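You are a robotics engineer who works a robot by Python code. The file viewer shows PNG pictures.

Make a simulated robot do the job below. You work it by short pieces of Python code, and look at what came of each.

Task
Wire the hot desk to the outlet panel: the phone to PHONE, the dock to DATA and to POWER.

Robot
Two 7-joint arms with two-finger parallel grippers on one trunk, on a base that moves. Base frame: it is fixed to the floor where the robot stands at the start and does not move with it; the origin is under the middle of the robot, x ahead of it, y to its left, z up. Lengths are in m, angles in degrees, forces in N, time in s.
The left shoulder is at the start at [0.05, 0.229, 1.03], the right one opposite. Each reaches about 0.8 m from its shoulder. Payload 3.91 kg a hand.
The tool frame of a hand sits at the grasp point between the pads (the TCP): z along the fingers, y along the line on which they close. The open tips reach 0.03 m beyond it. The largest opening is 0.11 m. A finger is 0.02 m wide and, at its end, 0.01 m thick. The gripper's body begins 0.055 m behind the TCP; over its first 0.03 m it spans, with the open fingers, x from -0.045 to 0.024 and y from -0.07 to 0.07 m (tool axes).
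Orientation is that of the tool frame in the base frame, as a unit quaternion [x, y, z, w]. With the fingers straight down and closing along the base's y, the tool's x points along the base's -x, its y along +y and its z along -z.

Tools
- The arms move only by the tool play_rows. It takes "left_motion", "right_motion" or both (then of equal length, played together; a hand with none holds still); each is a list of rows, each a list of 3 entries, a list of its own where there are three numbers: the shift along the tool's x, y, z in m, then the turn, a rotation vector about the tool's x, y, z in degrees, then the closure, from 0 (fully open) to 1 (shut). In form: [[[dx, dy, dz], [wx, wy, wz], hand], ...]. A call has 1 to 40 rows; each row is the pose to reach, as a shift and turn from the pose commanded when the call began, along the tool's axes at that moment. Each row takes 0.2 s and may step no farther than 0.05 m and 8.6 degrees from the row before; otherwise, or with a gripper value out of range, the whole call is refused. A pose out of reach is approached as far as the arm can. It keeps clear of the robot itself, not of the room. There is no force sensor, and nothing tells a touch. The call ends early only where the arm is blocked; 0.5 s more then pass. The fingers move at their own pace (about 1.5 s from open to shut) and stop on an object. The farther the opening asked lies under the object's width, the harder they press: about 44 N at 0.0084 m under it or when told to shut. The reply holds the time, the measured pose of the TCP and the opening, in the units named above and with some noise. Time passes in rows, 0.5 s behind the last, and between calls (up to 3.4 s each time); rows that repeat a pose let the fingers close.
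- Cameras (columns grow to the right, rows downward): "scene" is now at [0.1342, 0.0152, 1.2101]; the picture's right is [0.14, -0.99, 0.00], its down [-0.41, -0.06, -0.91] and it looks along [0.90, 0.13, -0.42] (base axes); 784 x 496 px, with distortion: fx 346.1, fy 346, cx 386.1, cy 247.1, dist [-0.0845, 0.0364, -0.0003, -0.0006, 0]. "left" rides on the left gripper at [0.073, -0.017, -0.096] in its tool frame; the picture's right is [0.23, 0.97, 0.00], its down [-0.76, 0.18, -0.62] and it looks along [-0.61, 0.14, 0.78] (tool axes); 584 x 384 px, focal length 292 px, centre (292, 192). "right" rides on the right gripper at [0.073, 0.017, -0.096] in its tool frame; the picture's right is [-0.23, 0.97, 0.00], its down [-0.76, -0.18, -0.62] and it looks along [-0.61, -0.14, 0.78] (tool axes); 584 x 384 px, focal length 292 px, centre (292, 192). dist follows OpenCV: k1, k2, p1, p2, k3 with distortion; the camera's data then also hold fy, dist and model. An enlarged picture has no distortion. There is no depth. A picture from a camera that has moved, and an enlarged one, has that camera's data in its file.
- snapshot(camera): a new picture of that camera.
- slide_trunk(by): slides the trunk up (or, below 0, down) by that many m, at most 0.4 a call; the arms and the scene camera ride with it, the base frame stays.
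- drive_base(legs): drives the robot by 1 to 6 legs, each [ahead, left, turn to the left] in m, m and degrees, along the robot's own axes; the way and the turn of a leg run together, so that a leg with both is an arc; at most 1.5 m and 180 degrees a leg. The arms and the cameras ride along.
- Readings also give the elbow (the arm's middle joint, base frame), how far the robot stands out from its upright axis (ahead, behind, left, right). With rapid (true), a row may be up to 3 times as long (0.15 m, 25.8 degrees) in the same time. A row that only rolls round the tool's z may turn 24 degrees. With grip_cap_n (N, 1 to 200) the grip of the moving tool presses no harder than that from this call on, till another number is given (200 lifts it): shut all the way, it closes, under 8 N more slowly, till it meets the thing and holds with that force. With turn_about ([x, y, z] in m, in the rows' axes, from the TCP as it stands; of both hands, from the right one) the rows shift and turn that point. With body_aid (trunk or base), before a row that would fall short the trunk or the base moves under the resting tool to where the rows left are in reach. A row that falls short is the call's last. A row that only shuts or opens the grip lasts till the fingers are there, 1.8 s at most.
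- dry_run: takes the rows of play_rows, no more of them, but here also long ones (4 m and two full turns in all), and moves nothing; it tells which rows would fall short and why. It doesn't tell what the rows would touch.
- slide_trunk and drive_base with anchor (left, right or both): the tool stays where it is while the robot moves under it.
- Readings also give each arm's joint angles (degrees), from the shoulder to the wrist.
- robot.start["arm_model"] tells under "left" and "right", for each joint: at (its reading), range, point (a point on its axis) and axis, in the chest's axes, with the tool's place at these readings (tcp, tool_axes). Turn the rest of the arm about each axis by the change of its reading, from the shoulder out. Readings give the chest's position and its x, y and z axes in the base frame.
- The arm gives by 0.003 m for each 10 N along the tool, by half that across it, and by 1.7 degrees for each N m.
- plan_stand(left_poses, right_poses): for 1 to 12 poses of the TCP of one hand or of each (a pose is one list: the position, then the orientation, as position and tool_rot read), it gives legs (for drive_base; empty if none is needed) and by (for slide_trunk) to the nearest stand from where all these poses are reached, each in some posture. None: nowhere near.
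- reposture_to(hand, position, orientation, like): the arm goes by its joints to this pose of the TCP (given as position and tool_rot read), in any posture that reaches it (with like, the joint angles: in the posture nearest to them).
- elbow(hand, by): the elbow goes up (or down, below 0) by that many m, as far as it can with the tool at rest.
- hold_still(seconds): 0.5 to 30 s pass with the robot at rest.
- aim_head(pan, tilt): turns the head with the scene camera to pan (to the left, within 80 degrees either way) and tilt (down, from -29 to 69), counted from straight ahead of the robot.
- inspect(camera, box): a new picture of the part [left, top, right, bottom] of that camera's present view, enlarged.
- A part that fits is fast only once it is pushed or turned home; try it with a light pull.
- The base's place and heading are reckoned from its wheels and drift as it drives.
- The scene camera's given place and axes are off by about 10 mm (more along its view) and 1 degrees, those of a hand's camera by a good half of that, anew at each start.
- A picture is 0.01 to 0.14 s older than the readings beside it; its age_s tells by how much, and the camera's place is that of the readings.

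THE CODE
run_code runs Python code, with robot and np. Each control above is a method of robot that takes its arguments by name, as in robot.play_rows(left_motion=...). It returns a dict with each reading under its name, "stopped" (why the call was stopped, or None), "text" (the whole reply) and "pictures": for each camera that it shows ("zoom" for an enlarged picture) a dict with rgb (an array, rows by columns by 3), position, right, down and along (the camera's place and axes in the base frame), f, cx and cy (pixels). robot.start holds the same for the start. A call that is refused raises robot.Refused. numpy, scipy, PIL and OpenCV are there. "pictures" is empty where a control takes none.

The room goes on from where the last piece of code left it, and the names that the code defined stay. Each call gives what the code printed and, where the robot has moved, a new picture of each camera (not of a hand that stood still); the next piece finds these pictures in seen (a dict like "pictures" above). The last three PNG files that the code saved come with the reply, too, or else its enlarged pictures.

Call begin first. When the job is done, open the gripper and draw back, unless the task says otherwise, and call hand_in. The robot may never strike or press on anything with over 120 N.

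Request:
begin()

```text
The code runs in /workdir/runs/start0.
time_s: 0.0
left_position: [0.411, 0.3882, 1.0501]
left_tool_rot: [0.0, 1.0, 0.0, 0.0]
left_grip_width: 0.11
left_joint angles: [-19.0, 125.3, 31.3, 93.3, 123.7, -95.3, 20.4]
left_elbow: [0.1266, 0.4755, 1.2011]
right_position: [0.4785, -0.0541, 0.9803]
right_tool_rot: [0.0, 1.0, 0.0, 0.0]
right_grip_width: 0.11
right_joint angles: [94.5, 17.4, -70.2, 83.2, -88.0, 111.5, -113.0]
right_elbow: [0.3501, -0.3019, 1.0567]
trunk travel left (down, up): [-0.25, 0.253]
robot x, y, heading: [0.001, -0.0009, -0.4]
stands out: [0.522, 0.295, 0.547, 0.372]
chest position: [0.0007, -0.0004, 1.0305]
chest axes: [[1.0, 0.0, 0.0], [0.0, 1.0, 0.0], [0.0, 0.0, 1.0]]
head pan, tilt: [8.2, 24.7]
at 0 s; pictures: scene, right, left
```

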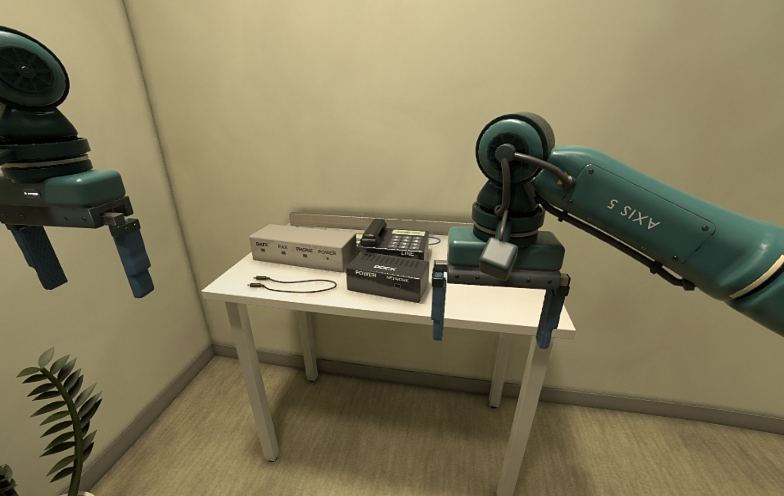

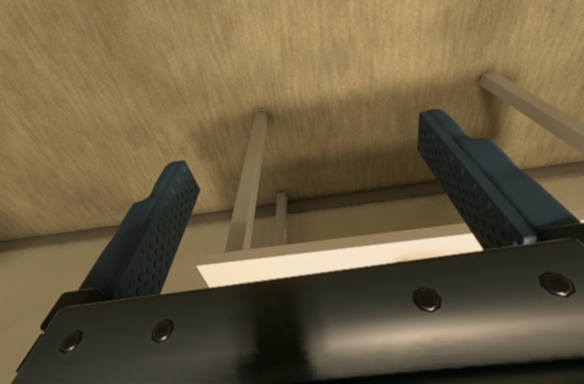

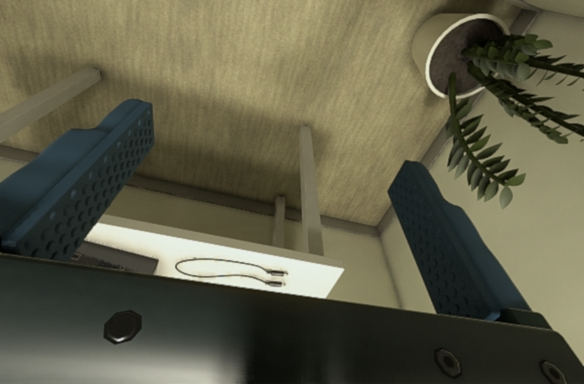

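```python
r=robot.inspect(camera="scene", box=[230,190,470,330])
z=r['pictures']['zoom']
print({k:(v if k!='rgb' else v.shape) for k,v in z.items()})
print(robot.start.keys())
print(robot.start['arm_model'])
print({k:(v if k!='rgb' else v.shape) for k,v in robot.start['pictures']['scene'].items()})
```

```text
{'position': array([0.1342, 0.0152, 1.2101]), 'right': array([ 0.1429, -0.9897,  0.    ]), 'down': array([-0.4143, -0.0598, -0.9082]), 'along': array([ 0.8989,  0.1298, -0.4186]), 'f': 1112.1, 'cx': 511.3, 'cy': 208.0, 'age_s': 0.042, 'rgb': (501, 784, 3)}
dict_keys(['stopped', 'text', 'time_s', 'left_position', 'left_tool_rot', 'left_grip_width', 'left_joint angles', 'left_elbow', 'right_position', 'right_tool_rot', 'right_grip_width', 'right_joint angles', 'right_elbow', 'trunk travel left (down, up)', 'robot x, y, heading', 'stands out', 'chest position', 'chest axes', 'head pan, tilt', 'pictures', 'arm_model'])
{'left': {'at': [-18.99, 125.26, 31.31, 93.27, 123.65, -95.26, 20.35], 'range': [[-66.0, 170.0], [-23.0, 147.0], [-147.0, 147.0], [2.0, 144.0], [-164.0, 164.0], [-115.0, 115.0], [-172.0, 172.0]], 'point': [[0.05, 0.1646, 0.0], [0.05, 0.229, 0.0], [0.0675, 0.3049, 0.0508], [0.1272, 0.4761, 0.1717], [0.2216, 0.4589, 0.1915], [0.4121, 0.3883, 0.2103], [0.4121, 0.3883, 0.1553]], 'axis': [[0.0, -1.0, 0.0], [0.9455, 0.0, -0.3255], [-0.1879, -0.8165, -0.5459], [0.2643, 0.4933, -0.8288], [-0.9337, 0.346, -0.0918], [-0.3475, -0.9377, -0.0003], [-0.0002, -0.0002, 1.0]], 'slides': [False, False, False, False, False, False, False], 'tcp': [0.4121, 0.3883, 0.0203], 'tool_axes': [[-1.0, -0.0003, -0.0002], [-0.0003, 1.0, 0.0002], [0.0002, 0.0002, -1.0]]}, 'right': {'at': [94.48, 17.35, -70.22, 83.25, -88.04, 111.46, -112.97], 'range': [[-66.0, 170.0], [-23.0, 147.0],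 [-147.0, 147.0], [2.0, 144.0], [-164.0, 164.0], [-115.0, 115.0], [-172.0, 172.0]], 'point': [[0.05, -0.1646, 0.0], [0.05, -0.229, 0.0], [0.1385, -0.2567, 0.0069], [0.3501, -0.3035, 0.0303], [0.4032, -0.2293, 0.066], [0.4774, -0.0545, 0.1406], [0.4774, -0.0545, 0.0856]], 'axis': [[0.0, -1.0, 0.0], [0.0781, 0.0, -0.9969], [0.9516, -0.2982, 0.0746], [-0.1742, -0.323, 0.9302], [0.3635, 0.8569, 0.3656], [-0.9206, 0.3905, 0.0], [-0.0001, -0.0002, -1.0]], 'slides': [False, False, False, False, False, False, False], 'tcp': [0.4774, -0.0545, -0.0494], 'tool_axes': [[-1.0, 0.0003, 0.0001], [0.0003, 1.0, -0.0002], [-0.0001, -0.0002, -1.0]]}}
{'position': array([0.1342, 0.0152, 1.2101]), 'right': array([ 0.1429, -0.9897,  0.    ]), 'down': array([-0.4143, -0.0598, -0.9082]), 'along': array([ 0.8989,  0.1298, -0.4186]), 'f': 346.1, 'cx': 386.1, 'cy': 247.1, 'fy': 346.0, 'dist': array([-0.0845,  0.0364, -0.0003, -0.0006,  0.    ]), 'model': 'radial', 'age_s': 0.042, 'rgb': (496, 784, 3)}
at 0 s; pictures: 002_zoom.png
```

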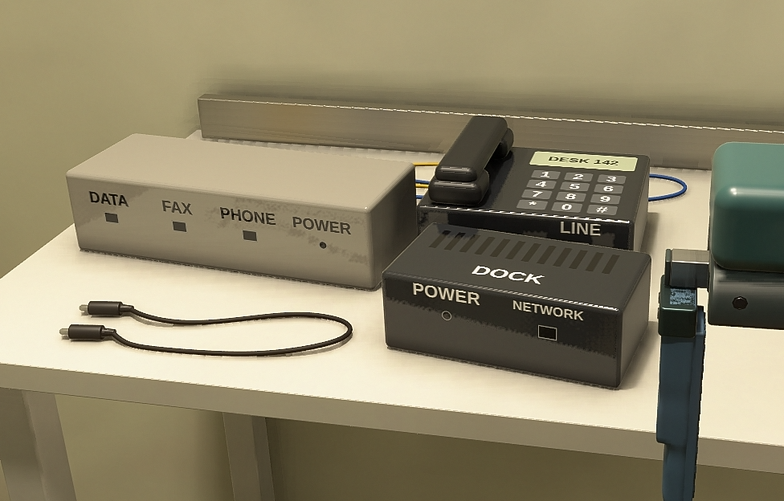

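```python
import cv2, json
from scipy.spatial.transform import Rotation as Rot
from PIL import Image
np.set_printoptions(precision=4, suppress=True, linewidth=150)
def ray(p,u,v):
    if 'dist' in p and p.get('dist') is not None:
        K=np.array([[p['f'],0,p['cx']],[0,p.get('fy',p['f']),p['cy']],[0,0,1]])
        xy=cv2.undistortPoints(np.array([[[u,v]]],float),K,np.array(p['dist'],float))[0,0]
    else:
        xy=np.array([(u-p['cx'])/p['f'],(v-p['cy'])/p['f']])
    d=xy[0]*np.array(p['right'])+xy[1]*np.array(p['down'])+np.array(p['along'])
    return np.array(p['position']),d/np.linalg.norm(d)
def atz(p,u,v,z):
    o,d=ray(p,u,v); return o+d*(z-o[2])/d[2]
def proj(p,X):
    X=np.array(X,float)-np.array(p['position'])
    c=np.array([X@p['right'],X@p['down'],X@p['along']])
    x,y=c[0]/c[2],c[1]/c[2]
    if 'dist' in p and p.get('dist') is not None:
        k1,k2,p1,p2,k3=p['dist']; r2=x*x+y*y
        s=1+k1*r2+k2*r2*r2+k3*r2**3
        x,y=x*s+2*p1*x*y+p2*(r2+2*x*x), y*s+p1*(r2+2*y*y)+2*p2*x*y
    return np.array([p['f']*x+p['cx'],p.get('fy',p['f'])*y+p['cy']])
def tri(obs):
    A=np.zeros((3,3));b=np.zeros(3);rs=[]
    for p,u,v in obs:
        o,d=ray(p,u,v);M=np.eye(3)-np.outer(d,d);A+=M;b+=M@o;rs.append((o,d))
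    X=np.linalg.solve(A,b)
    return X,[float(np.linalg.norm(np.cross(X-o,d))) for o,d in rs]
S0=robot.start['pictures']['scene']; Z0=z
for n,uv in dict(legFL=(271,460),legBL=(311,380),legBR=(494,406),corner=(213,353)).items(): print(n,atz(S0,*uv,0))
for zz in (0.70,0.75):
  for n,uv in dict(FL=(202,291),FR=(576,329)).items(): print(n,atz(S0,*uv,zz))
r=robot.slide_trunk(by=0.25)
print(r['text'])
```

```text
legFL [0.8448 0.5395 0.    ]
legBL [1.2391 0.5232 0.    ]
legBR [ 1.2062 -0.2919  0.    ]
corner [1.3297 1.0788 0.    ]
FL [0.8638 0.6429 0.7   ]
FR [ 0.8348 -0.3383  0.7   ]
FL [0.7922 0.5814 0.75  ]
FR [ 0.7661 -0.3037  0.75  ]
time_s: 3.5
left_position: [0.412, 0.388, 1.299]
left_tool_rot: [0.0, 1.0, 0.0, 0.0]
left_grip_width: 0.11
left_joint angles: [-18.9, 125.3, 31.1, 93.3, 123.7, -95.2, 20.3]
left_elbow: [0.1272, 0.4769, 1.4511]
right_position: [0.4775, -0.0534, 1.229]
right_tool_rot: [0.0, 1.0, 0.0, 0.0]
right_grip_width: 0.11
right_joint angles: [94.5, 17.3, -70.2, 83.2, -88.0, 111.4, -112.9]
right_elbow: [0.3508, -0.3046, 1.3088]
trunk travel left (down, up): [-0.5, 0.003]
robot x, y, heading: [0.001, -0.0009, -0.4]
stands out: [0.523, 0.295, 0.547, 0.372]
chest position: [0.0003, -0.0008, 1.2792]
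chest axes: [[1.0, 0.0, -0.0001], [0.0, 1.0, 0.0], [0.0001, 0.0, 1.0]]
head pan, tilt: [8.2, 24.7]
at 4 s; pictures: scene, right, left
```

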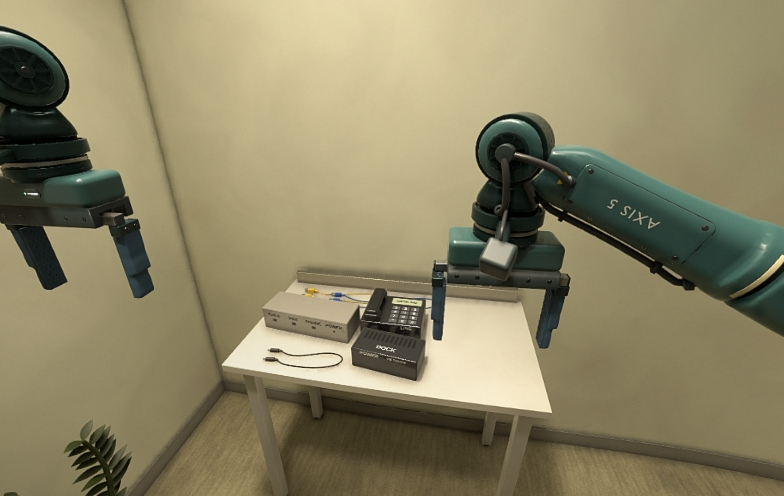

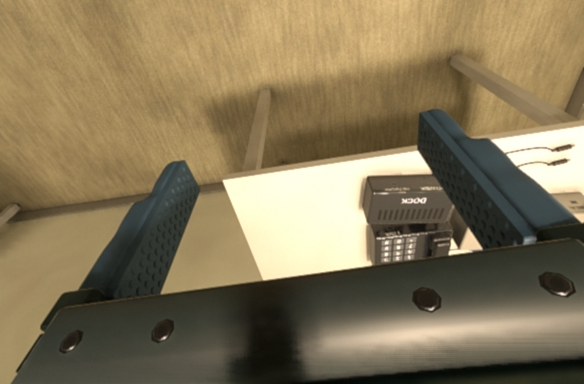

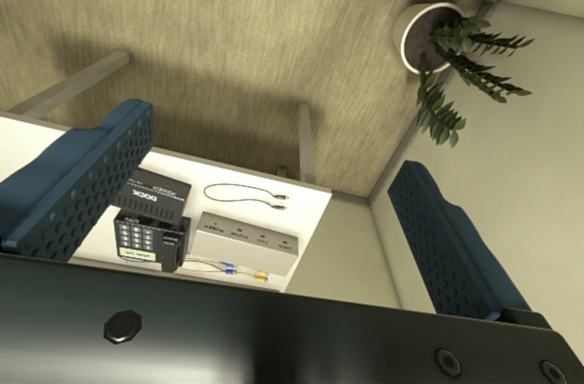

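```python
S1=seen['scene']
print(tri([(S0,202,291),(S1,222,366)]), tri([(S0,576,329),(S1,552,412)]))
r=robot.inspect(camera="scene", box=[250,265,450,390]); Z1=r['pictures']['zoom']
r=robot.inspect(camera="scene", box=[280,270,380,330]); Z2=r['pictures']['zoom']
```

```text
(array([0.7884, 0.579 , 0.7524]), [0.0007324429911644904, 0.0007324429911645787]) (array([ 0.7544, -0.2997,  0.758 ]), [0.0016780380573022354, 0.0016780380573020268])
at 4 s; pictures: 005_zoom.png, 006_zoom.png
```

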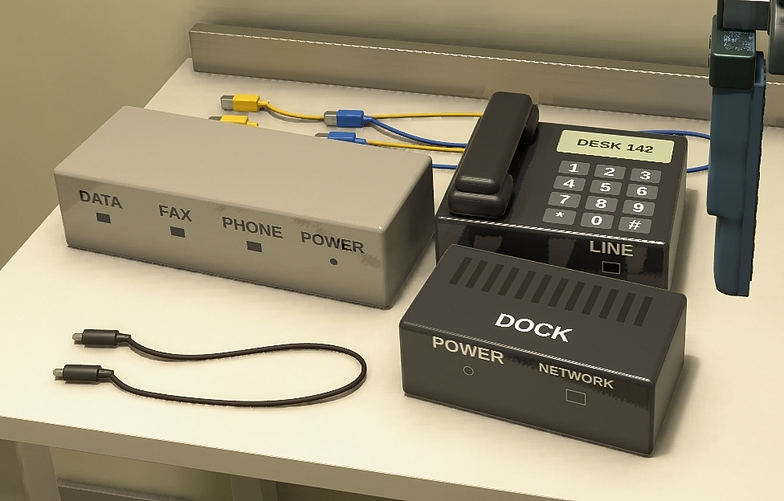

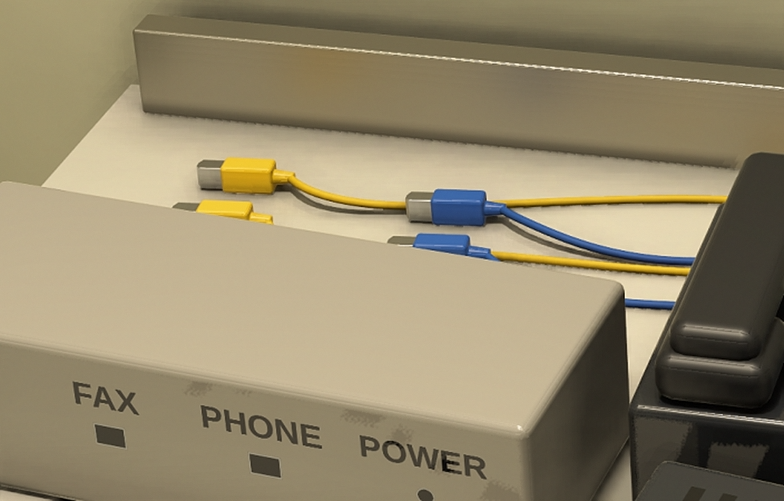

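```python
pts=dict(DATA=((111,217),(103,218)),FAX=((179,227),(177,232)),PHONE=((250,236),(254,246)),POWER=((323,245),(334,262)),dPOW=((446,315),(468,371)),dNET=((547,332),(575,397)),
 dockTL=((383,273),(399,319)),dockTR=((625,309),(655,383)),dockBackR=((651,252),(686,293)),panelTL=((66,172),(53,171)),panelTR=((379,203),(391,225)),panelBL=((134,134),(124,106)), phoneTR=((636,216),(672,238)),phoneBackR=((650,156),(687,137)))
for n,(a,b) in pts.items(): print(n,*tri([(Z0,*a),(Z1,*b)]))
for n,uv in dict(y1=(248,178),y2=(225,213),b1=(460,210),b2=(442,247)).items(): print(n,atz(Z2,*uv,0.762))
print('LINE',ray(Z1,611,267))
for n,uv in dict(k1=(100,338),k2=(80,374),loop=(366,372)).items(): print(n,atz(Z1,*uv,0.76))
r=robot.aim_head(pan=0,tilt=69)
```

```text
DATA [0.9736 0.4977 0.7866] [0.00031981456411898544, 0.0003198145641190012]
FAX [0.9677 0.4315 0.784 ] [0.0003688877873497583, 0.0003688877873500501]
PHONE [0.9592 0.363  0.7842] [0.00034976208404085494, 0.0003497620840407854]
POWER [0.9443 0.2924 0.7879] [0.0006925447498907643, 0.000692544749890888]
dPOW [0.8374 0.1648 0.792 ] [0.0009511160055827583, 0.0009511160055828199]
dNET [0.823  0.0876 0.7925] [0.0009679552728401391, 0.0009679552728401313]
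dockTL [0.8632 0.2192 0.8094] [0.0003113884090806865, 0.0003113884090808089]
dockTR [0.8129 0.0328 0.8218] [0.0003176714612879184, 0.0003176714612879242]
dockBackR [0.9103 0.0169 0.8183] [0.0010246752965123917, 0.0010246752965123896]
panelTL [0.98   0.5379 0.825 ] [0.00032563131045326525, 0.0003256313104532796]
panelTR [0.9412 0.2422 0.8315] [0.0006883493370029872, 0.0006883493370029691]
panelBL [1.0908 0.5266 0.8199] [0.00015868202419351023, 0.0001586820241936139]
phoneTR [0.9704 0.0306 0.8203] [0.001503000043199669, 0.0015030000431996637]
phoneBackR [1.125  0.0241 0.812 ] [0.0008091901960062182, 0.0008091901960062147]
y1 [1.1978 0.4557 0.762 ]
y2 [1.1662 0.4559 0.762 ]
b1 [1.1848 0.3459 0.762 ]
b2 [1.1528 0.3457 0.762 ]
LINE (array([0.1343, 0.0152, 1.4594]), array([ 0.7782,  0.0559, -0.6256]))
k1 [0.8657 0.454  0.76  ]
k2 [0.8276 0.4519 0.76  ]
loop [0.8596 0.2449 0.76  ]
at 5 s; pictures: scene
```

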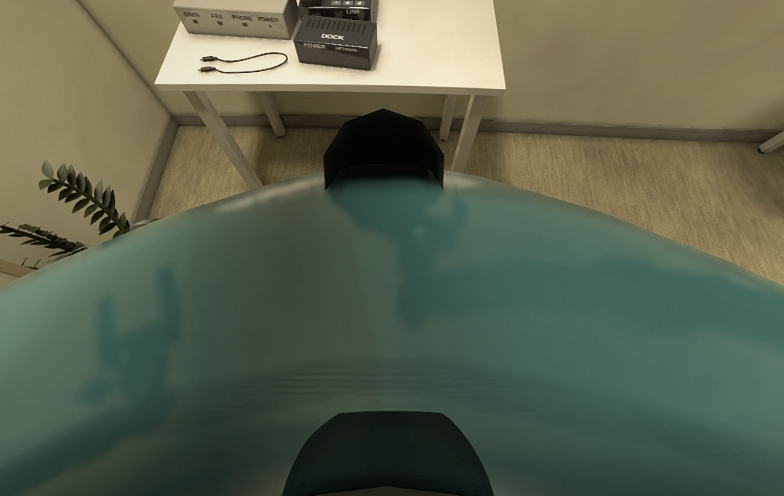

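```python
ST={}
def upd(r):
    for k,v in r.items():
        if k not in('pictures','text'): ST[k]=v
    return r
upd(r)
def pose(h): return np.array(ST[h+'_position'],float), Rot.from_quat(ST[h+'_tool_rot'])
GR={'left':0.0,'right':0.0}
def Rdown(yaw=0,pitch=0,roll=0):
    # yaw about base z; pitch>0: fingers lean to point ahead (along yawed +x); roll about yawed x
    return Rot.from_euler('z',yaw,degrees=True)*Rot.from_euler('x',roll,degrees=True)*Rot.from_euler('y',-pitch,degrees=True)*Rot.from_quat([0,1,0,0])
def mkrows(h,wps,step=0.03,astep=7.0,g=None):
    p0,R0=pose(h); rows=[]; pp,Rp=p0,R0; gg=GR[h] if g is None else g
    for wp in wps:
        p=pp if wp[0] is None else np.array(wp[0],float); R=wp[1] if len(wp)>1 and wp[1] is not None else Rp
        dv=(Rp.inv()*R).as_rotvec()
        n=int(max(1,np.ceil(np.linalg.norm(p-pp)/step),np.ceil(np.degrees(np.linalg.norm(dv))/astep)))
        for i in range(1,n+1):
            t=i/n; pi=pp+(p-pp)*t; Ri=Rp*Rot.from_rotvec(dv*t)
            rows.append([R0.inv().apply(pi-p0).tolist(),np.degrees((R0.inv()*Ri).as_rotvec()).tolist(),gg])
        pp,Rp=p,R
    return rows
def brief(r,h=None):
    for hh in ([h] if h else ['left','right']):
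        print(hh,r[hh+'_position'],r[hh+'_tool_rot'],'w',r[hh+'_grip_width'],'q',r[hh+'_joint angles'],'el',r[hh+'_elbow'])
    print('t',r['time_s'],'stopped',r['stopped'],'base',r['robot x, y, heading'],'chest',r['chest position'])
def move(h,wps,step=0.03,astep=7.0,g=None,quiet=False,**kw):
    rows=mkrows(h,wps,step,astep,g)
    assert len(rows)<=40,len(rows)
    if g is not None: GR[h]=g
    r=upd(robot.play_rows(**{h+'_motion':rows},**kw))
    if not quiet or r['stopped']: brief(r,h)
    return r
def dry(h,wps):
    rows=mkrows(h,wps,0.1,20)
    r=robot.dry_run(**{h+'_motion':rows}); print(r['text']); return r
p,R=pose('left')
dry('left',[(p,Rdown(-140))]);dry('left',[(p,Rdown(140))])
```

```text
every row is in reach
every row is in reach
at 5 s; pictures: scene
```

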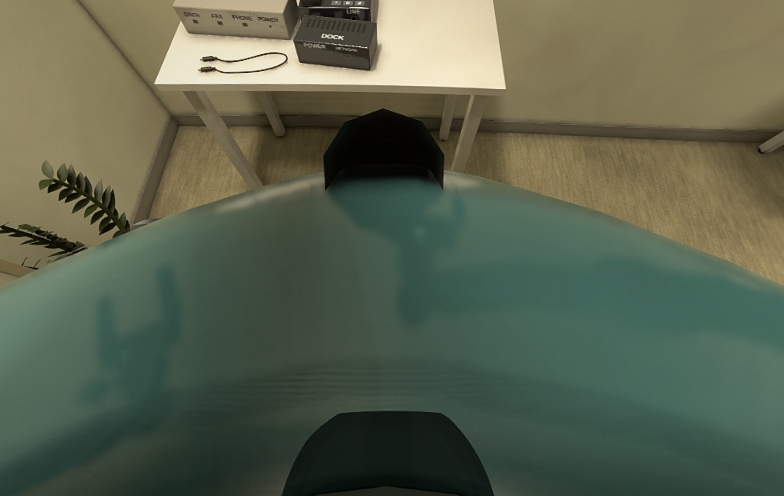

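```python
upd(robot.aim_head(pan=10,tilt=35))
r=move('left',[(p,Rdown(-110))])
L=r['pictures']['left']
```

```text
left [0.412, 0.388, 1.2999] [0.82, 0.572, -0.001, 0.001] w 0.11 q [-27.0, 120.0, 44.8, 92.9, 117.9, -101.5, -86.5] el [0.141, 0.4922, 1.4213]
t 10.0 stopped None base [0.001, -0.0009, -0.4] chest [0.0002, -0.0008, 1.279]
Traceback (most recent call last):
  File "code6", line 3, in <module>
    L=r['pictures']['left']
      ~~~~~~~~~~~~~^^^^^^^^
KeyError: 'left'
at 10 s; pictures: scene, left
```

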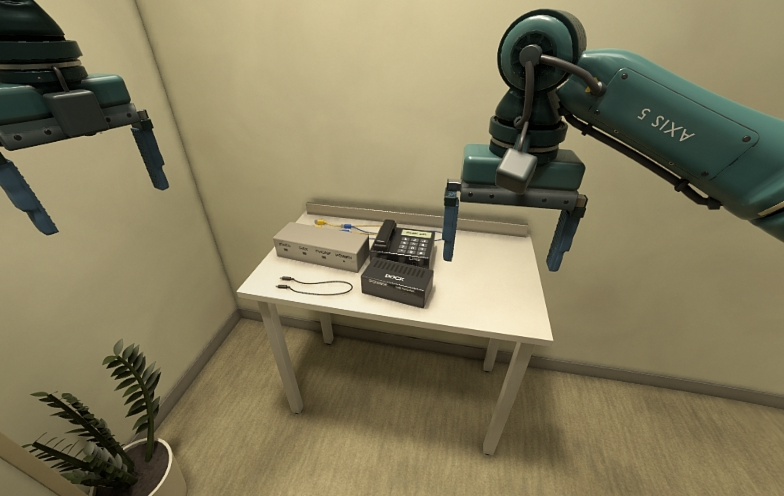

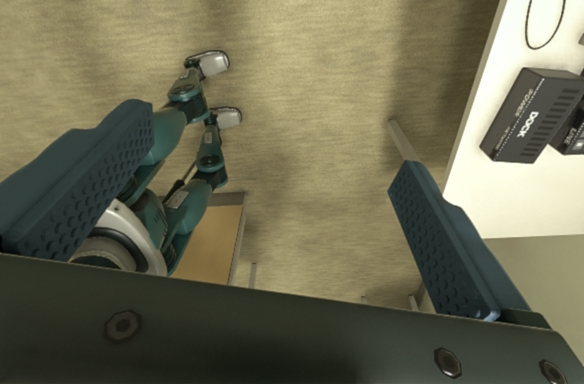

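```python
dry('left',[(p+[0.0,0.1,-0.15],Rdown(-120,-15))])
r=move('left',[(p+[0.0,0.1,-0.15],Rdown(-120,15))])
```

```text
every row is in reach
left [0.4106, 0.4881, 1.1492] [0.858, 0.497, -0.113, 0.067] w 0.11 q [-42.6, 108.5, 37.3, 80.0, 117.8, -93.1, -118.5] el [0.1349, 0.5192, 1.3484]
t 11.9 stopped None base [0.001, -0.0009, -0.4] chest [0.0002, -0.0007, 1.279]
at 12 s; pictures: scene, left
```

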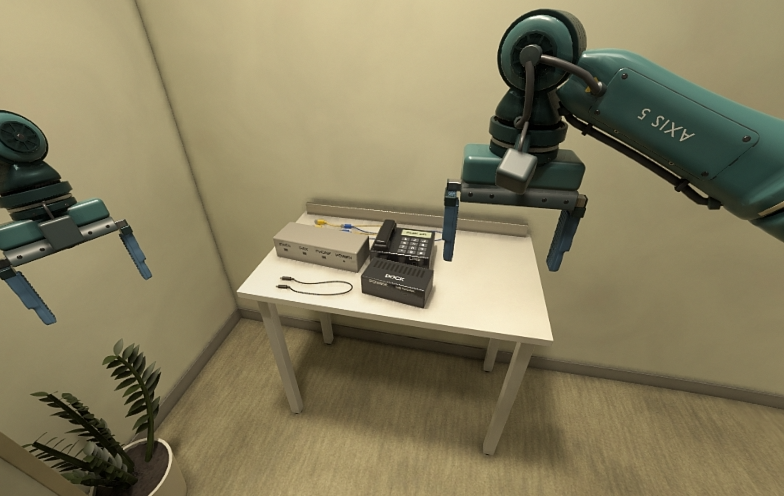

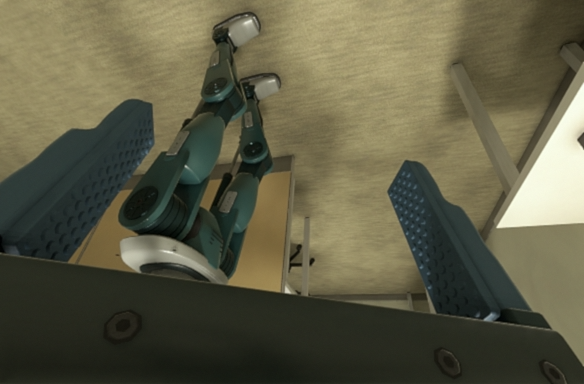

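```python
L=seen['left']
def aty(p,u,v,y):
    o,d=ray(p,u,v); return o+d*(y-o[1])/d[1]
def atx(p,u,v,x):
    o,d=ray(p,u,v); return o+d*(x-o[0])/d[0]
print('toe',atz(L,260,22,0.02),atz(L,281,82,0.02))
print('knee',aty(L,243,100,0.13),aty(L,272,160,-0.13))
print('thigh',aty(L,222,150,0.13))
print('pelvis',aty(L,227,280,0.0),aty(L,215,215,0.0))
print(ST['stands out'])
```

```text
toe [0.1034 0.1457 0.02  ] [ 0.0987 -0.1219  0.02  ]
knee [0.1075 0.13   0.4978] [ 0.1036 -0.13    0.5021]
thigh [0.0838 0.13   0.6995]
pelvis [0.0944 0.     0.9932] [0.0173 0.     0.8073]
[0.522, 0.295, 0.609, 0.372]
at 12 s; pictures: none, as the robot has not moved
```

```python
r=move('left',[([0.36,0.36,1.15],Rdown(0))])
dry('right',[([0.36,-0.33,1.15],Rdown(0))])
r=move('right',[([0.36,-0.33,1.15],Rdown(0))])
r=upd(robot.drive_base(legs=[[0.48,0.25,0]]))
brief(r)
r=upd(robot.aim_head(pan=0,tilt=48))
```

```text
left [0.3603, 0.3602, 1.1486] [-0.001, 1.0, 0.003, 0.001] w 0.11 q [-28.6, 105.5, 33.2, 119.5, 103.2, -86.5, 37.1] el [0.1105, 0.5253, 1.3545]
t 15.9 stopped None base [0.001, -0.0009, -0.4] chest [0.0001, -0.0008, 1.2789]
every row is in reach
right [0.3605, -0.333, 1.1499] [0.0, 1.0, 0.001, 0.001] w 0.11 q [94.5, 77.2, -83.0, 121.6, -83.1, 99.0, -135.0] el [0.1381, -0.5285, 1.2851]
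t 18.5 stopped None base [0.001, -0.0009, -0.4] chest [0.0001, -0.0011, 1.2804]
left [0.4219, 0.3932, 1.1488] [0.0, 1.0, 0.003, 0.001] w 0.11 q [-30.8, 104.9, 35.5, 119.4, 102.8, -87.3, 37.2] el [0.1733, 0.5593, 1.3496]
right [0.4221, -0.2998, 1.1492] [0.0, 1.0, 0.0, 0.0] w 0.11 q [94.5, 77.1, -83.0, 121.6, -83.1, 99.1, -134.9] el [0.1991, -0.4965, 1.2896]
t 22.7 stopped stopped in leg 1: the robot was blocked (the scanner: something stands in an arm's way); the commanded pose is now the measured one base [0.0616, 0.0341, 0.0] chest [0.0609, 0.032, 1.2796]
at 24 s; pictures: scene, right, left
```

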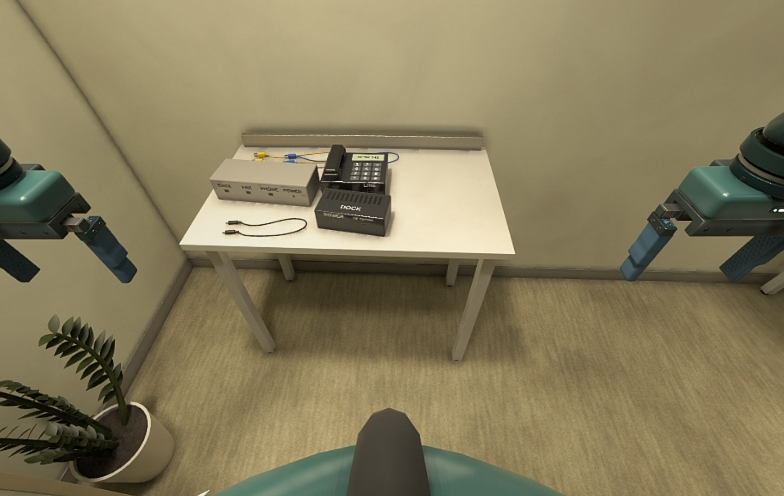

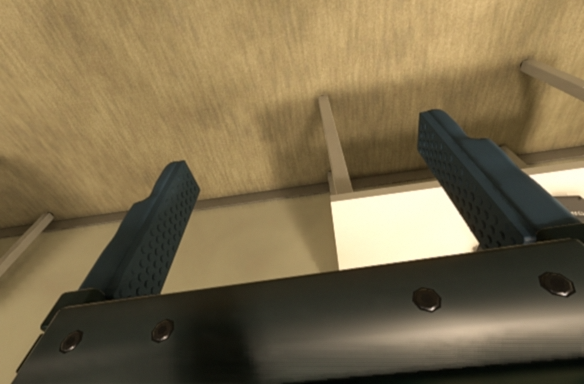

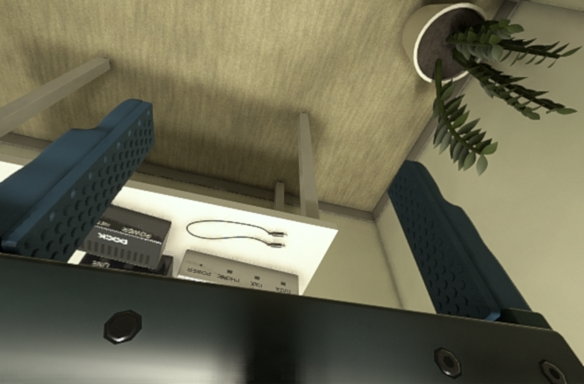

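```python
r=upd(robot.aim_head(pan=78,tilt=30)); 
SL=robot.snapshot(camera='scene')['pictures']['scene']; Image.fromarray(SL['rgb']).save('sl.png')
r=upd(robot.aim_head(pan=-78,tilt=30)); 
SR=robot.snapshot(camera='scene')['pictures']['scene']; print(ST['stands out'])
```

```text
[0.409, 0.295, 0.595, 0.59]
at 29 s; pictures: scene, sl.png
```

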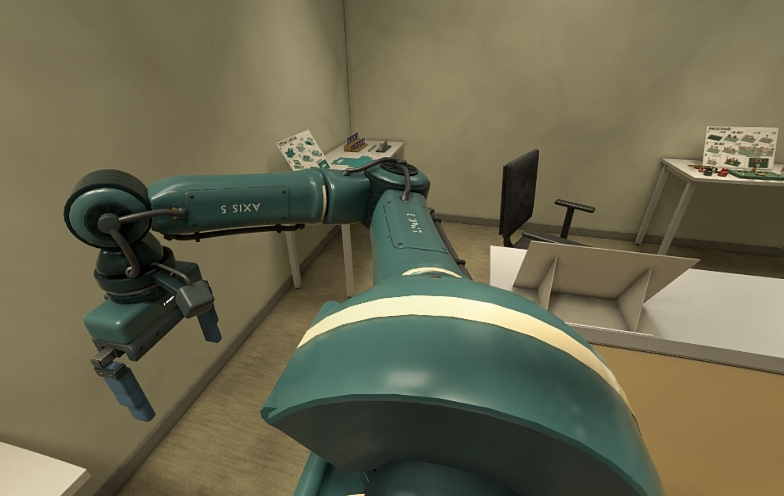

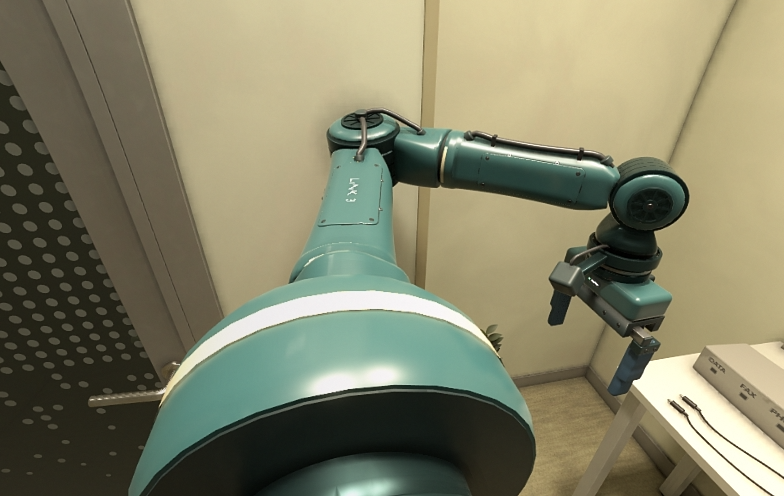

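```python
print(aty(SL,430,200,0.65), aty(SL,430,200,0.7))
r=upd(robot.aim_head(pan=0,tilt=48))
r=upd(robot.elbow(hand='left',by=-0.15)); brief(r,'left'); print(r['stands out'])
r=upd(robot.drive_base(legs=[[0.42,0.0,0]])); brief(r); print(r['stands out'])
```

```text
[0.2964 0.65   1.2284] [0.3142 0.7    1.2069]
left [0.4218, 0.3932, 1.1485] [0.0, 1.0, 0.003, 0.001] w 0.11 q [-64.2, 99.7, 73.8, 119.4, 98.0, -96.2, 38.8] el [0.1769, 0.5616, 1.3048]
t 31.8 stopped None base [0.0616, 0.0341, 0.0] chest [0.061, 0.0329, 1.2786]
[0.409, 0.295, 0.595, 0.59]
left [0.4768, 0.3917, 1.1491] [0.0, 1.0, 0.003, 0.001] w 0.11 q [-63.9, 99.7, 73.6, 119.3, 98.0, -96.2, 38.8] el [0.233, 0.5641, 1.3049]
right [0.4792, -0.2999, 1.1497] [0.0, 1.0, 0.0, 0.0] w 0.11 q [94.6, 77.0, -82.9, 121.5, -83.0, 99.3, -134.9] el [0.253, -0.4944, 1.2894]
t 35.7 stopped stopped in leg 1: the robot was blocked (the scanner: something stands in an arm's way); the commanded pose is now the measured one base [0.1181, 0.0322, -0.1] chest [0.1162, 0.0315, 1.2796]
[0.409, 0.295, 0.595, 0.59]
at 36 s; pictures: scene, right, left
```

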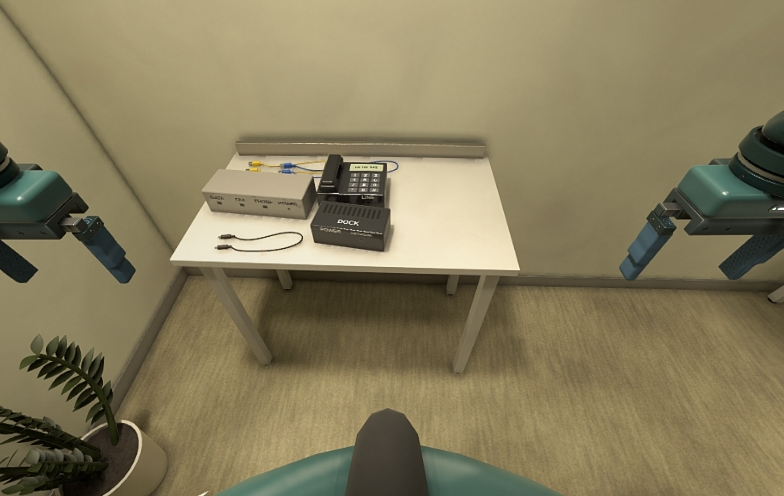

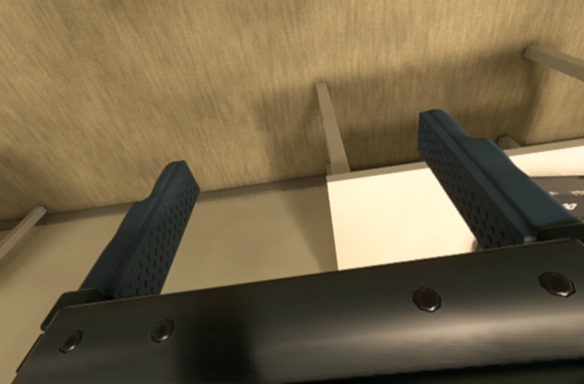

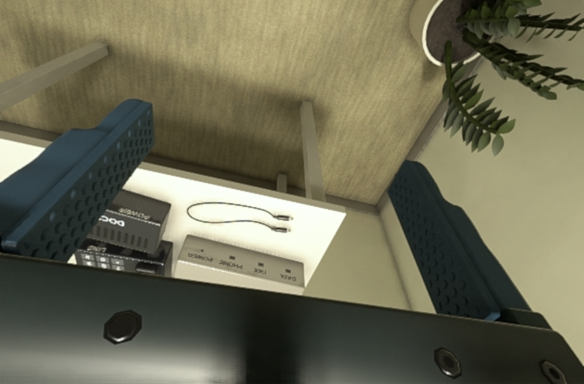

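```python
r=upd(robot.drive_base(legs=[[0.0,-0.10,0],[0.38,0,0]])); brief(r); print(r['stands out'])
r=upd(robot.aim_head(pan=75,tilt=35))
```

```text
left [0.8648, 0.2905, 1.1496] [0.003, 1.0, 0.003, 0.001] w 0.11 q [-64.0, 99.8, 73.6, 119.3, 98.0, -96.2, 38.8] el [0.6235, 0.4595, 1.3024]
right [0.86, -0.4014, 1.1491] [0.003, 1.0, 0.0, 0.0] w 0.11 q [94.6, 77.0, -82.9, 121.5, -83.0, 99.3, -134.9] el [0.6393, -0.5946, 1.2866]
t 39.4 stopped None base [0.5013, -0.0698, 0.1] chest [0.5018, -0.0676, 1.2793]
[0.409, 0.295, 0.595, 0.59]
at 41 s; pictures: scene, right, left
```

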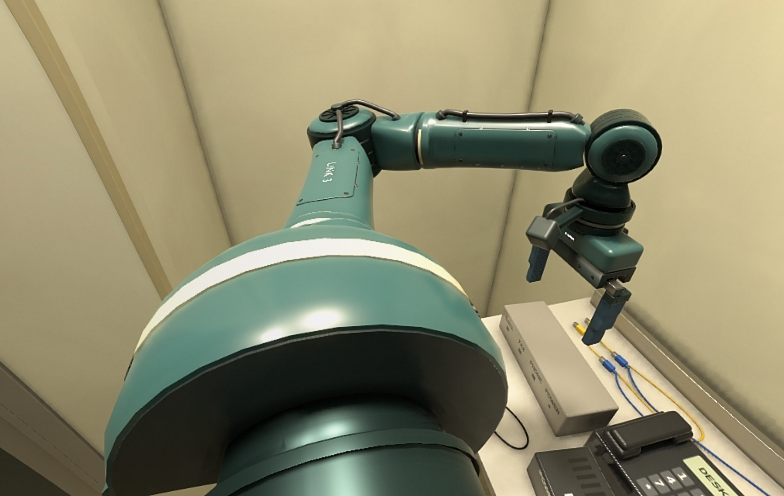

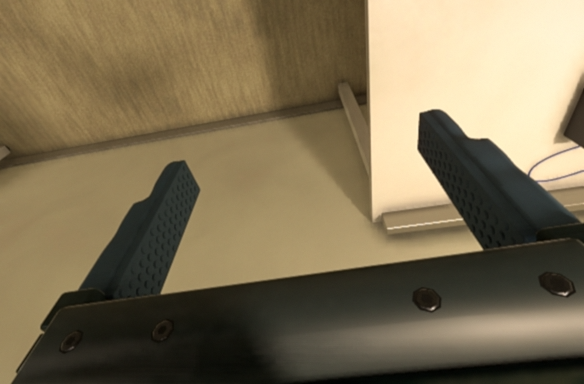

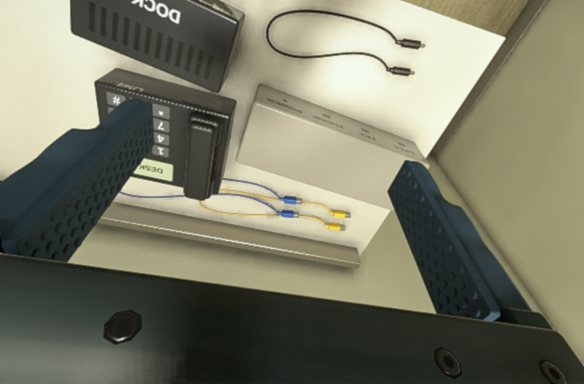

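```python
r=upd(robot.aim_head(pan=0,tilt=50))
r=upd(robot.drive_base(legs=[[0.03,0.28,0]])); brief(r); print(r['stands out'])
```

```text
left [0.8962, 0.5677, 1.1488] [0.003, 1.0, 0.003, 0.001] w 0.11 q [-63.9, 99.7, 73.6, 119.3, 98.0, -96.2, 38.8] el [0.6523, 0.739, 1.3069]
right [0.894, -0.1257, 1.1495] [0.002, 1.0, 0.0, 0.0] w 0.11 q [94.6, 77.0, -82.9, 121.5, -83.0, 99.3, -134.9] el [0.6719, -0.3203, 1.2861]
t 46.4 stopped None base [0.5352, 0.2086, -0.4] chest [0.5344, 0.207, 1.2789]
[0.409, 0.295, 0.596, 0.59]
at 46 s; pictures: scene, right, left
```

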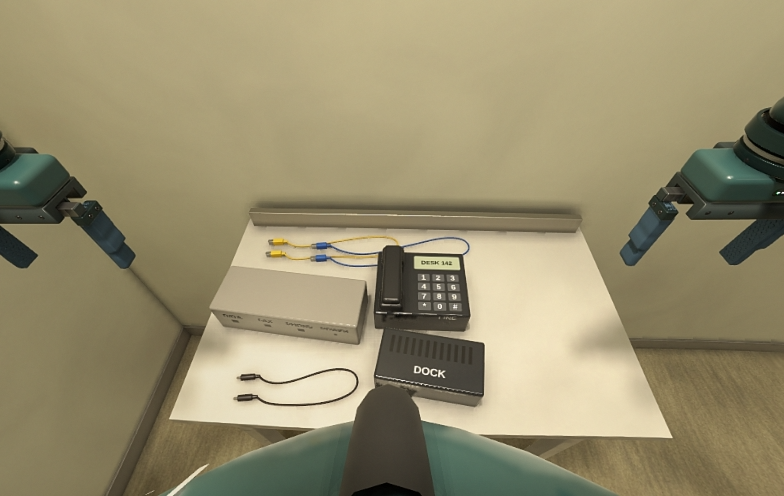

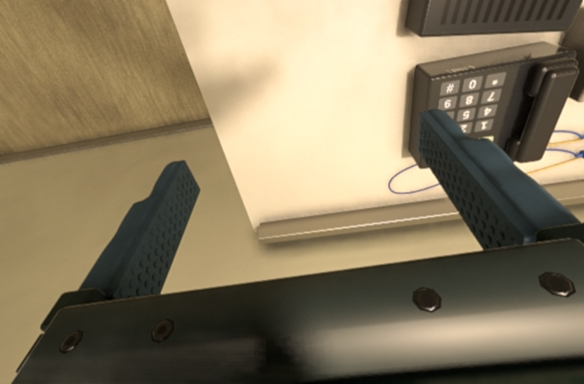

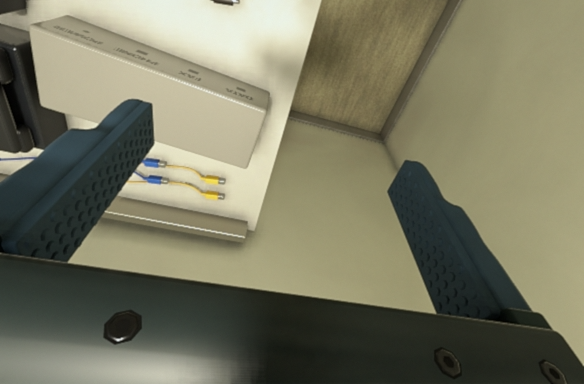

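```python
S2=seen['scene']
Z3=robot.inspect(camera="scene", box=[250,210,490,300])['pictures']['zoom']
Z4=robot.inspect(camera="scene", box=[340,290,510,410])['pictures']['zoom']
Z5=robot.inspect(camera="scene", box=[195,290,385,420])['pictures']['zoom']
```

```text
at 46 s; pictures: 039_zoom.png, 040_zoom.png, 041_zoom.png
```

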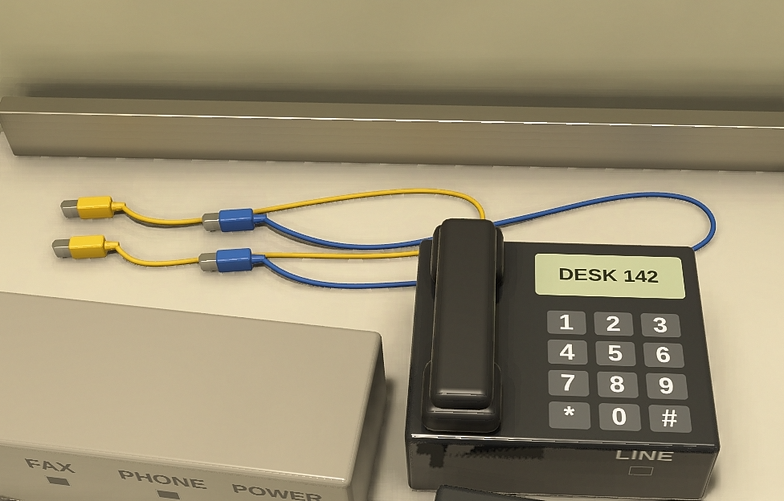

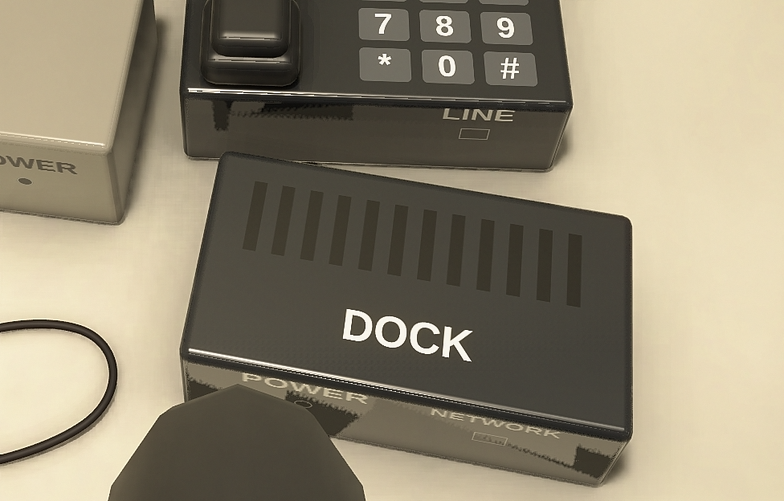

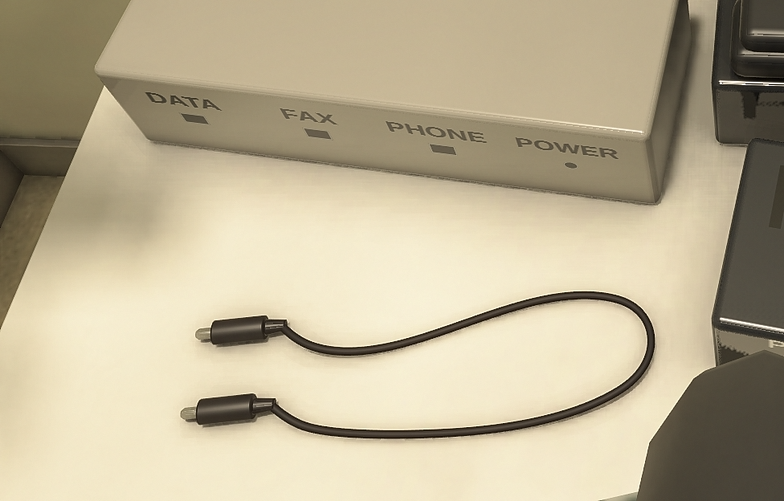

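```python
zt=0.755
def plen(p,uvs,z):
    P=np.array([atz(p,*uv,z) for uv in uvs]); return np.linalg.norm(np.diff(P,axis=0),axis=1).sum(),P
print('yellow',plen(Z3,[(125,208),(150,220),(200,223),(270,208),(350,194),(420,190),(465,198),(485,220),(478,245),(420,254),(270,256),(200,262),(150,264),(120,250)],zt+.003)[0])
print('blue',plen(Z3,[(267,219),(310,240),(370,247),(430,241),(500,222),(600,199),(660,194),(700,205),(716,228),(700,248),(600,270),(500,280),(415,284),(340,286),(295,277),(265,260)],zt+.003)[0])
print('black',plen(Z5,[(287,326),(310,346),(350,351),(430,336),(500,310),(570,295),(620,301),(648,325),(648,360),(610,397),(520,424),(400,434),(320,430),(275,407)],zt+.003)[0])
for n,a,b in [('y1',(62,208),(112,207)),('y2',(52,248),(104,246)),('b1',(203,222),(253,220)),('b2',(200,262),(251,259))]: print(n,atz(Z3,*a,zt+.008),atz(Z3,*b,zt+.008))
for n,a,b in [('k1',(195,335),(268,327)),('k2',(180,413),(257,407))]: print(n,atz(Z5,*a,zt+.007),atz(Z5,*b,zt+.007))
print('panel bottom',atz(Z5,152,142,zt),atz(Z5,657,204,zt))
print('phone bottom',atz(Z4,186,157,zt),atz(Z4,552,171,zt))
print('dock bottom R',atz(Z4,598,484,zt))
for h in (0.06,0.065,0.07):
  print('h',h,'dock top',[atz(Z4,*uv,zt+h)[:2] for uv in [(182,355),(632,432),(632,217),(222,151)]])
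  print('  phone top',[atz(Z4,*uv,zt+h)[:2] for uv in [(181,92),(572,104)]],'panel top',[atz(Z5,*uv,zt+h)[:2] for uv in [(96,73),(648,137)]])
print('table',[atz(S2,*uv,zt)[:2] for uv in [(169,419),(672,437),(581,232),(247,225)]])
```

```text
yellow 0.6015128593006918
blue 0.7399372553416214
black 0.40892908042518794
y1 [1.2176 0.5009 0.763 ] [1.2185 0.4624 0.763 ]
y2 [1.1778 0.4997 0.763 ] [1.1796 0.4611 0.763 ]
b1 [1.203  0.3899 0.763 ] [1.2049 0.3518 0.763 ]
b2 [1.1641 0.3868 0.763 ] [1.1668 0.3492 0.763 ]
k1 [0.8747 0.4912 0.762 ] [0.8786 0.4551 0.762 ]
k2 [0.8371 0.488  0.762 ] [0.8398 0.451  0.762 ]
panel bottom [0.9852 0.5491 0.755 ] [0.9471 0.2606 0.755 ]
phone bottom [0.9834 0.2281 0.755 ] [0.9749 0.0401 0.755 ]
dock bottom R [0.8246 0.0426 0.755 ]
h 0.06 dock top [array([0.861 , 0.2263]), array([0.8288, 0.04  ]), array([0.9226, 0.0222]), array([0.9561, 0.2092])]
  phone top [array([0.9875, 0.2291]), array([0.9804, 0.0403])] panel top [array([0.9953, 0.5603]), array([0.9567, 0.2621])]
h 0.065 dock top [array([0.8592, 0.2261]), array([0.8273, 0.0414]), array([0.9203, 0.0238]), array([0.9536, 0.2092])]
  phone top [array([0.9847, 0.2289]), array([0.9776, 0.0416])] panel top [array([0.9925, 0.5574]), array([0.9542, 0.2616])]
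h 0.07 dock top [array([0.8575, 0.226 ]), array([0.8258, 0.0428]), array([0.9181, 0.0253]), array([0.9511, 0.2092])]
  phone top [array([0.9819, 0.2288]), array([0.9749, 0.043 ])] panel top [array([0.9896, 0.5544]), array([0.9516, 0.2612])]
table [array([0.8005, 0.599 ]), array([ 0.7656, -0.2997]), array([ 1.2571, -0.3142]), array([1.2848, 0.576 ])]
at 46 s; pictures: none, as the robot has not moved
```

```python
r=upd(robot.slide_trunk(by=-0.13)); brief(r); print(r['stands out'])
dry('right',[([0.95,0.0,0.98],Rdown(80))])
r=move('right',[([0.95,0.0,0.98],Rdown(80))])
def snap(c): return robot.snapshot(camera=c)['pictures'][c]
def zoom(c,box): return robot.inspect(camera=c,box=[int(round(b)) for b in box])['pictures']['zoom']
```

```text
left [0.8951, 0.5676, 1.0193] [0.003, 1.0, 0.003, 0.001] w 0.11 q [-64.2, 99.7, 74.1, 119.3, 98.1, -96.4, 38.7] el [0.6567, 0.737, 1.173]
right [0.8952, -0.125, 1.0198] [0.002, 1.0, 0.0, 0.0] w 0.11 q [95.2, 77.0, -83.4, 121.5, -82.9, 99.3, -134.8] el [0.6697, -0.3177, 1.1566]
t 48.5 stopped None base [0.5352, 0.2088, -0.4] chest [0.5336, 0.2064, 1.1481]
[0.409, 0.295, 0.595, 0.59]
right hand would fall short: row 4, 5 (row 4: joint 7 at its end (1 is at the shoulder); short by 0.025 m and 14.0 degrees; another posture of the arm reaches the last pose; with body_aid the robot looks for a place from which the rows are in reach)
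right [0.9278, -0.0491, 0.9943] [-0.416, 0.909, 0.001, -0.001] w 0.11 q [74.1, 59.4, -64.2, 118.3, -91.5, 104.4, -172.4] el [0.751, -0.2816, 1.1093]
t 50.7 stopped None base [0.5352, 0.2088, -0.4] chest [0.5339, 0.2072, 1.1491]
at 51 s; pictures: scene, right, left
```

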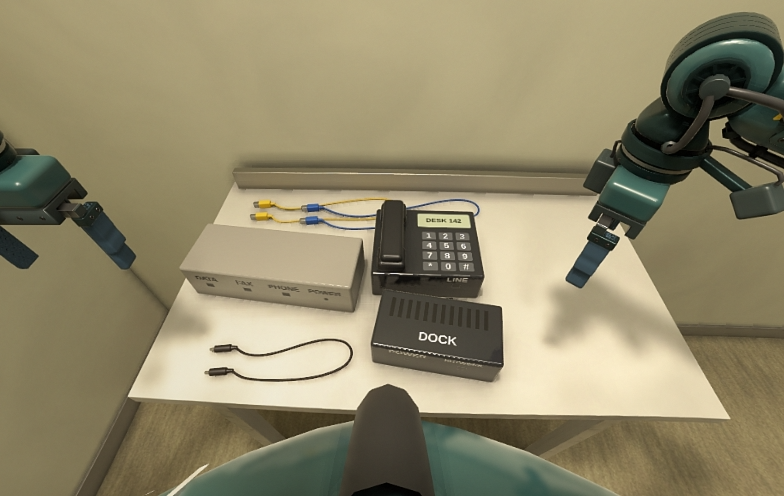

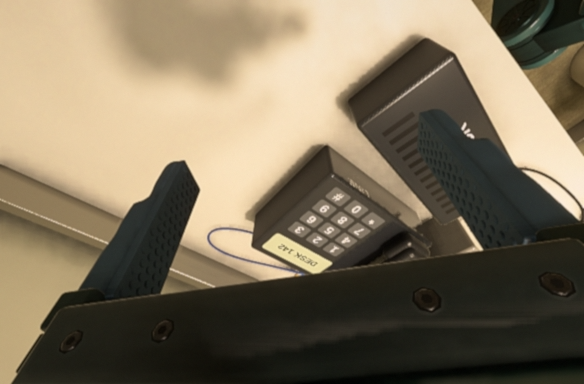

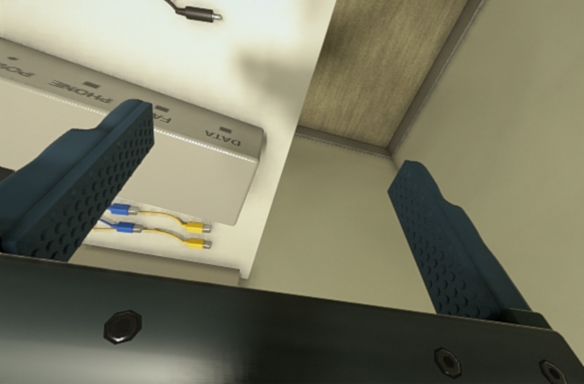

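```python
from scipy.optimize import least_squares
AM=robot.start['arm_model']
def fk(h,q,chest=None,full=False):
    m=AM[h]; R=np.eye(3); t=np.zeros(3); pts=[]
    for i in range(7):
        a=np.array(m['axis'][i]);a=a/np.linalg.norm(a);p=np.array(m['point'][i])
        pts.append(R@p+t)
        Ri=Rot.from_rotvec(a*np.radians(q[i]-m['at'][i])).as_matrix()
        t=R@(p-Ri@p)+t; R=R@Ri
    P=R@np.array(m['tcp'])+t; Rt=R@np.array(m['tool_axes']).T
    if chest is None: c=np.array(ST['chest position']); C=np.array(ST['chest axes']).T
    else: c=np.array(chest[:3]); C=Rot.from_euler('z',chest[3] if len(chest)>3 else 0,degrees=True).as_matrix()
    if full: return c+C@P,Rot.from_matrix(C@Rt),[c+C@p for p in pts]
    return c+C@P,Rot.from_matrix(C@Rt)
for h in ('left','right'):
    P,R=fk(h,ST[h+'_joint angles']); print(P-pose(h)[0],np.degrees((R.inv()*pose(h)[1]).as_rotvec()))
def ik(h,P,R,q0,chest=None,margin=5,w=0.0005):
    rg=np.array(AM[h]['range'],float); lo=rg[:,0]+margin; hi=rg[:,1]-margin; mid=rg.mean(1); half=(rg[:,1]-rg[:,0])/2
    def f(q):
        p,r=fk(h,q,chest)
        return np.r_[(p-P),(r.inv()*R).as_rotvec()*0.2,w*((q-mid)/half)**3]
    s=least_squares(f,np.clip(q0,lo+.01,hi-.01),bounds=(lo,hi),max_nfev=60,x_scale=50)
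    e=f(s.x); return s.x,np.linalg.norm(e[:6])
q,e=ik('right',np.array([0.93,-0.05,1.0]),Rdown(50),[74,59,-64,118,88,-104,8]);print(q,e)
for P in ([0.88,0.47,0.785],[1.165,0.365,0.785],[1.204,0.365,0.785],[1.218,0.475,0.785]):
  for ch in ([0.535,0.207,1.15],[0.60,0.207,1.10],[0.60,0.207,1.05]):
    q,e=ik('left',np.array(P),Rdown(90),ST['left_joint angles'],ch);print(P,ch,q.round(),round(e,4))
```

```text
[-0.0005 -0.0006  0.    ] [-0.0152 -0.1056 -0.042 ]
[-0.0002  0.0007 -0.0005] [-0.1845 -0.0078 -0.0894]
[ 96.1825  61.7764 -89.3599 117.5581  95.424  -94.0183   5.7892] 1.6882241054723862e-05
[0.88, 0.47, 0.785] [0.535, 0.207, 1.15] [-61. 142.  14. 122.  80. -28. 164.] 0.0218
[0.88, 0.47, 0.785] [0.6, 0.207, 1.1] [-61. 123.  24. 136.  70. -51. 167.] 0.0018
[0.88, 0.47, 0.785] [0.6, 0.207, 1.05] [-48. 123.  21. 139.  82. -54. 161.] 0.0052
[1.165, 0.365, 0.785] [0.535, 0.207, 1.15] [-61. 142.  31.  99. 108. -27. 133.] 0.1842
[1.165, 0.365, 0.785] [0.6, 0.207, 1.1] [-61. 142.  35. 102. 107. -35. 137.] 0.121
[1.165, 0.365, 0.785] [0.6, 0.207, 1.05] [-61. 142.  41.  99. 109. -43. 136.] 0.0977
[1.204, 0.365, 0.785] [0.535, 0.207, 1.15] [-61. 142.  31.  96. 110. -27. 131.] 0.2072
[1.204, 0.365, 0.785] [0.6, 0.207, 1.1] [-61. 142.  35.  98. 109. -34. 134.] 0.1424
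[1.204, 0.365, 0.785] [0.6, 0.207, 1.05] [-61. 142.  41.  96. 111. -41. 133.] 0.1196
[1.218, 0.475, 0.785] [0.535, 0.207, 1.15] [-61. 142.  24.  88. 119. -27. 117.] 0.1812
[1.218, 0.475, 0.785] [0.6, 0.207, 1.1] [-61. 142.  28.  89. 118. -35. 119.] 0.1114
[1.218, 0.475, 0.785] [0.6, 0.207, 1.05] [-61. 142.  33.  85. 119. -44. 117.] 0.088
at 51 s; pictures: none, as the robot has not moved
```

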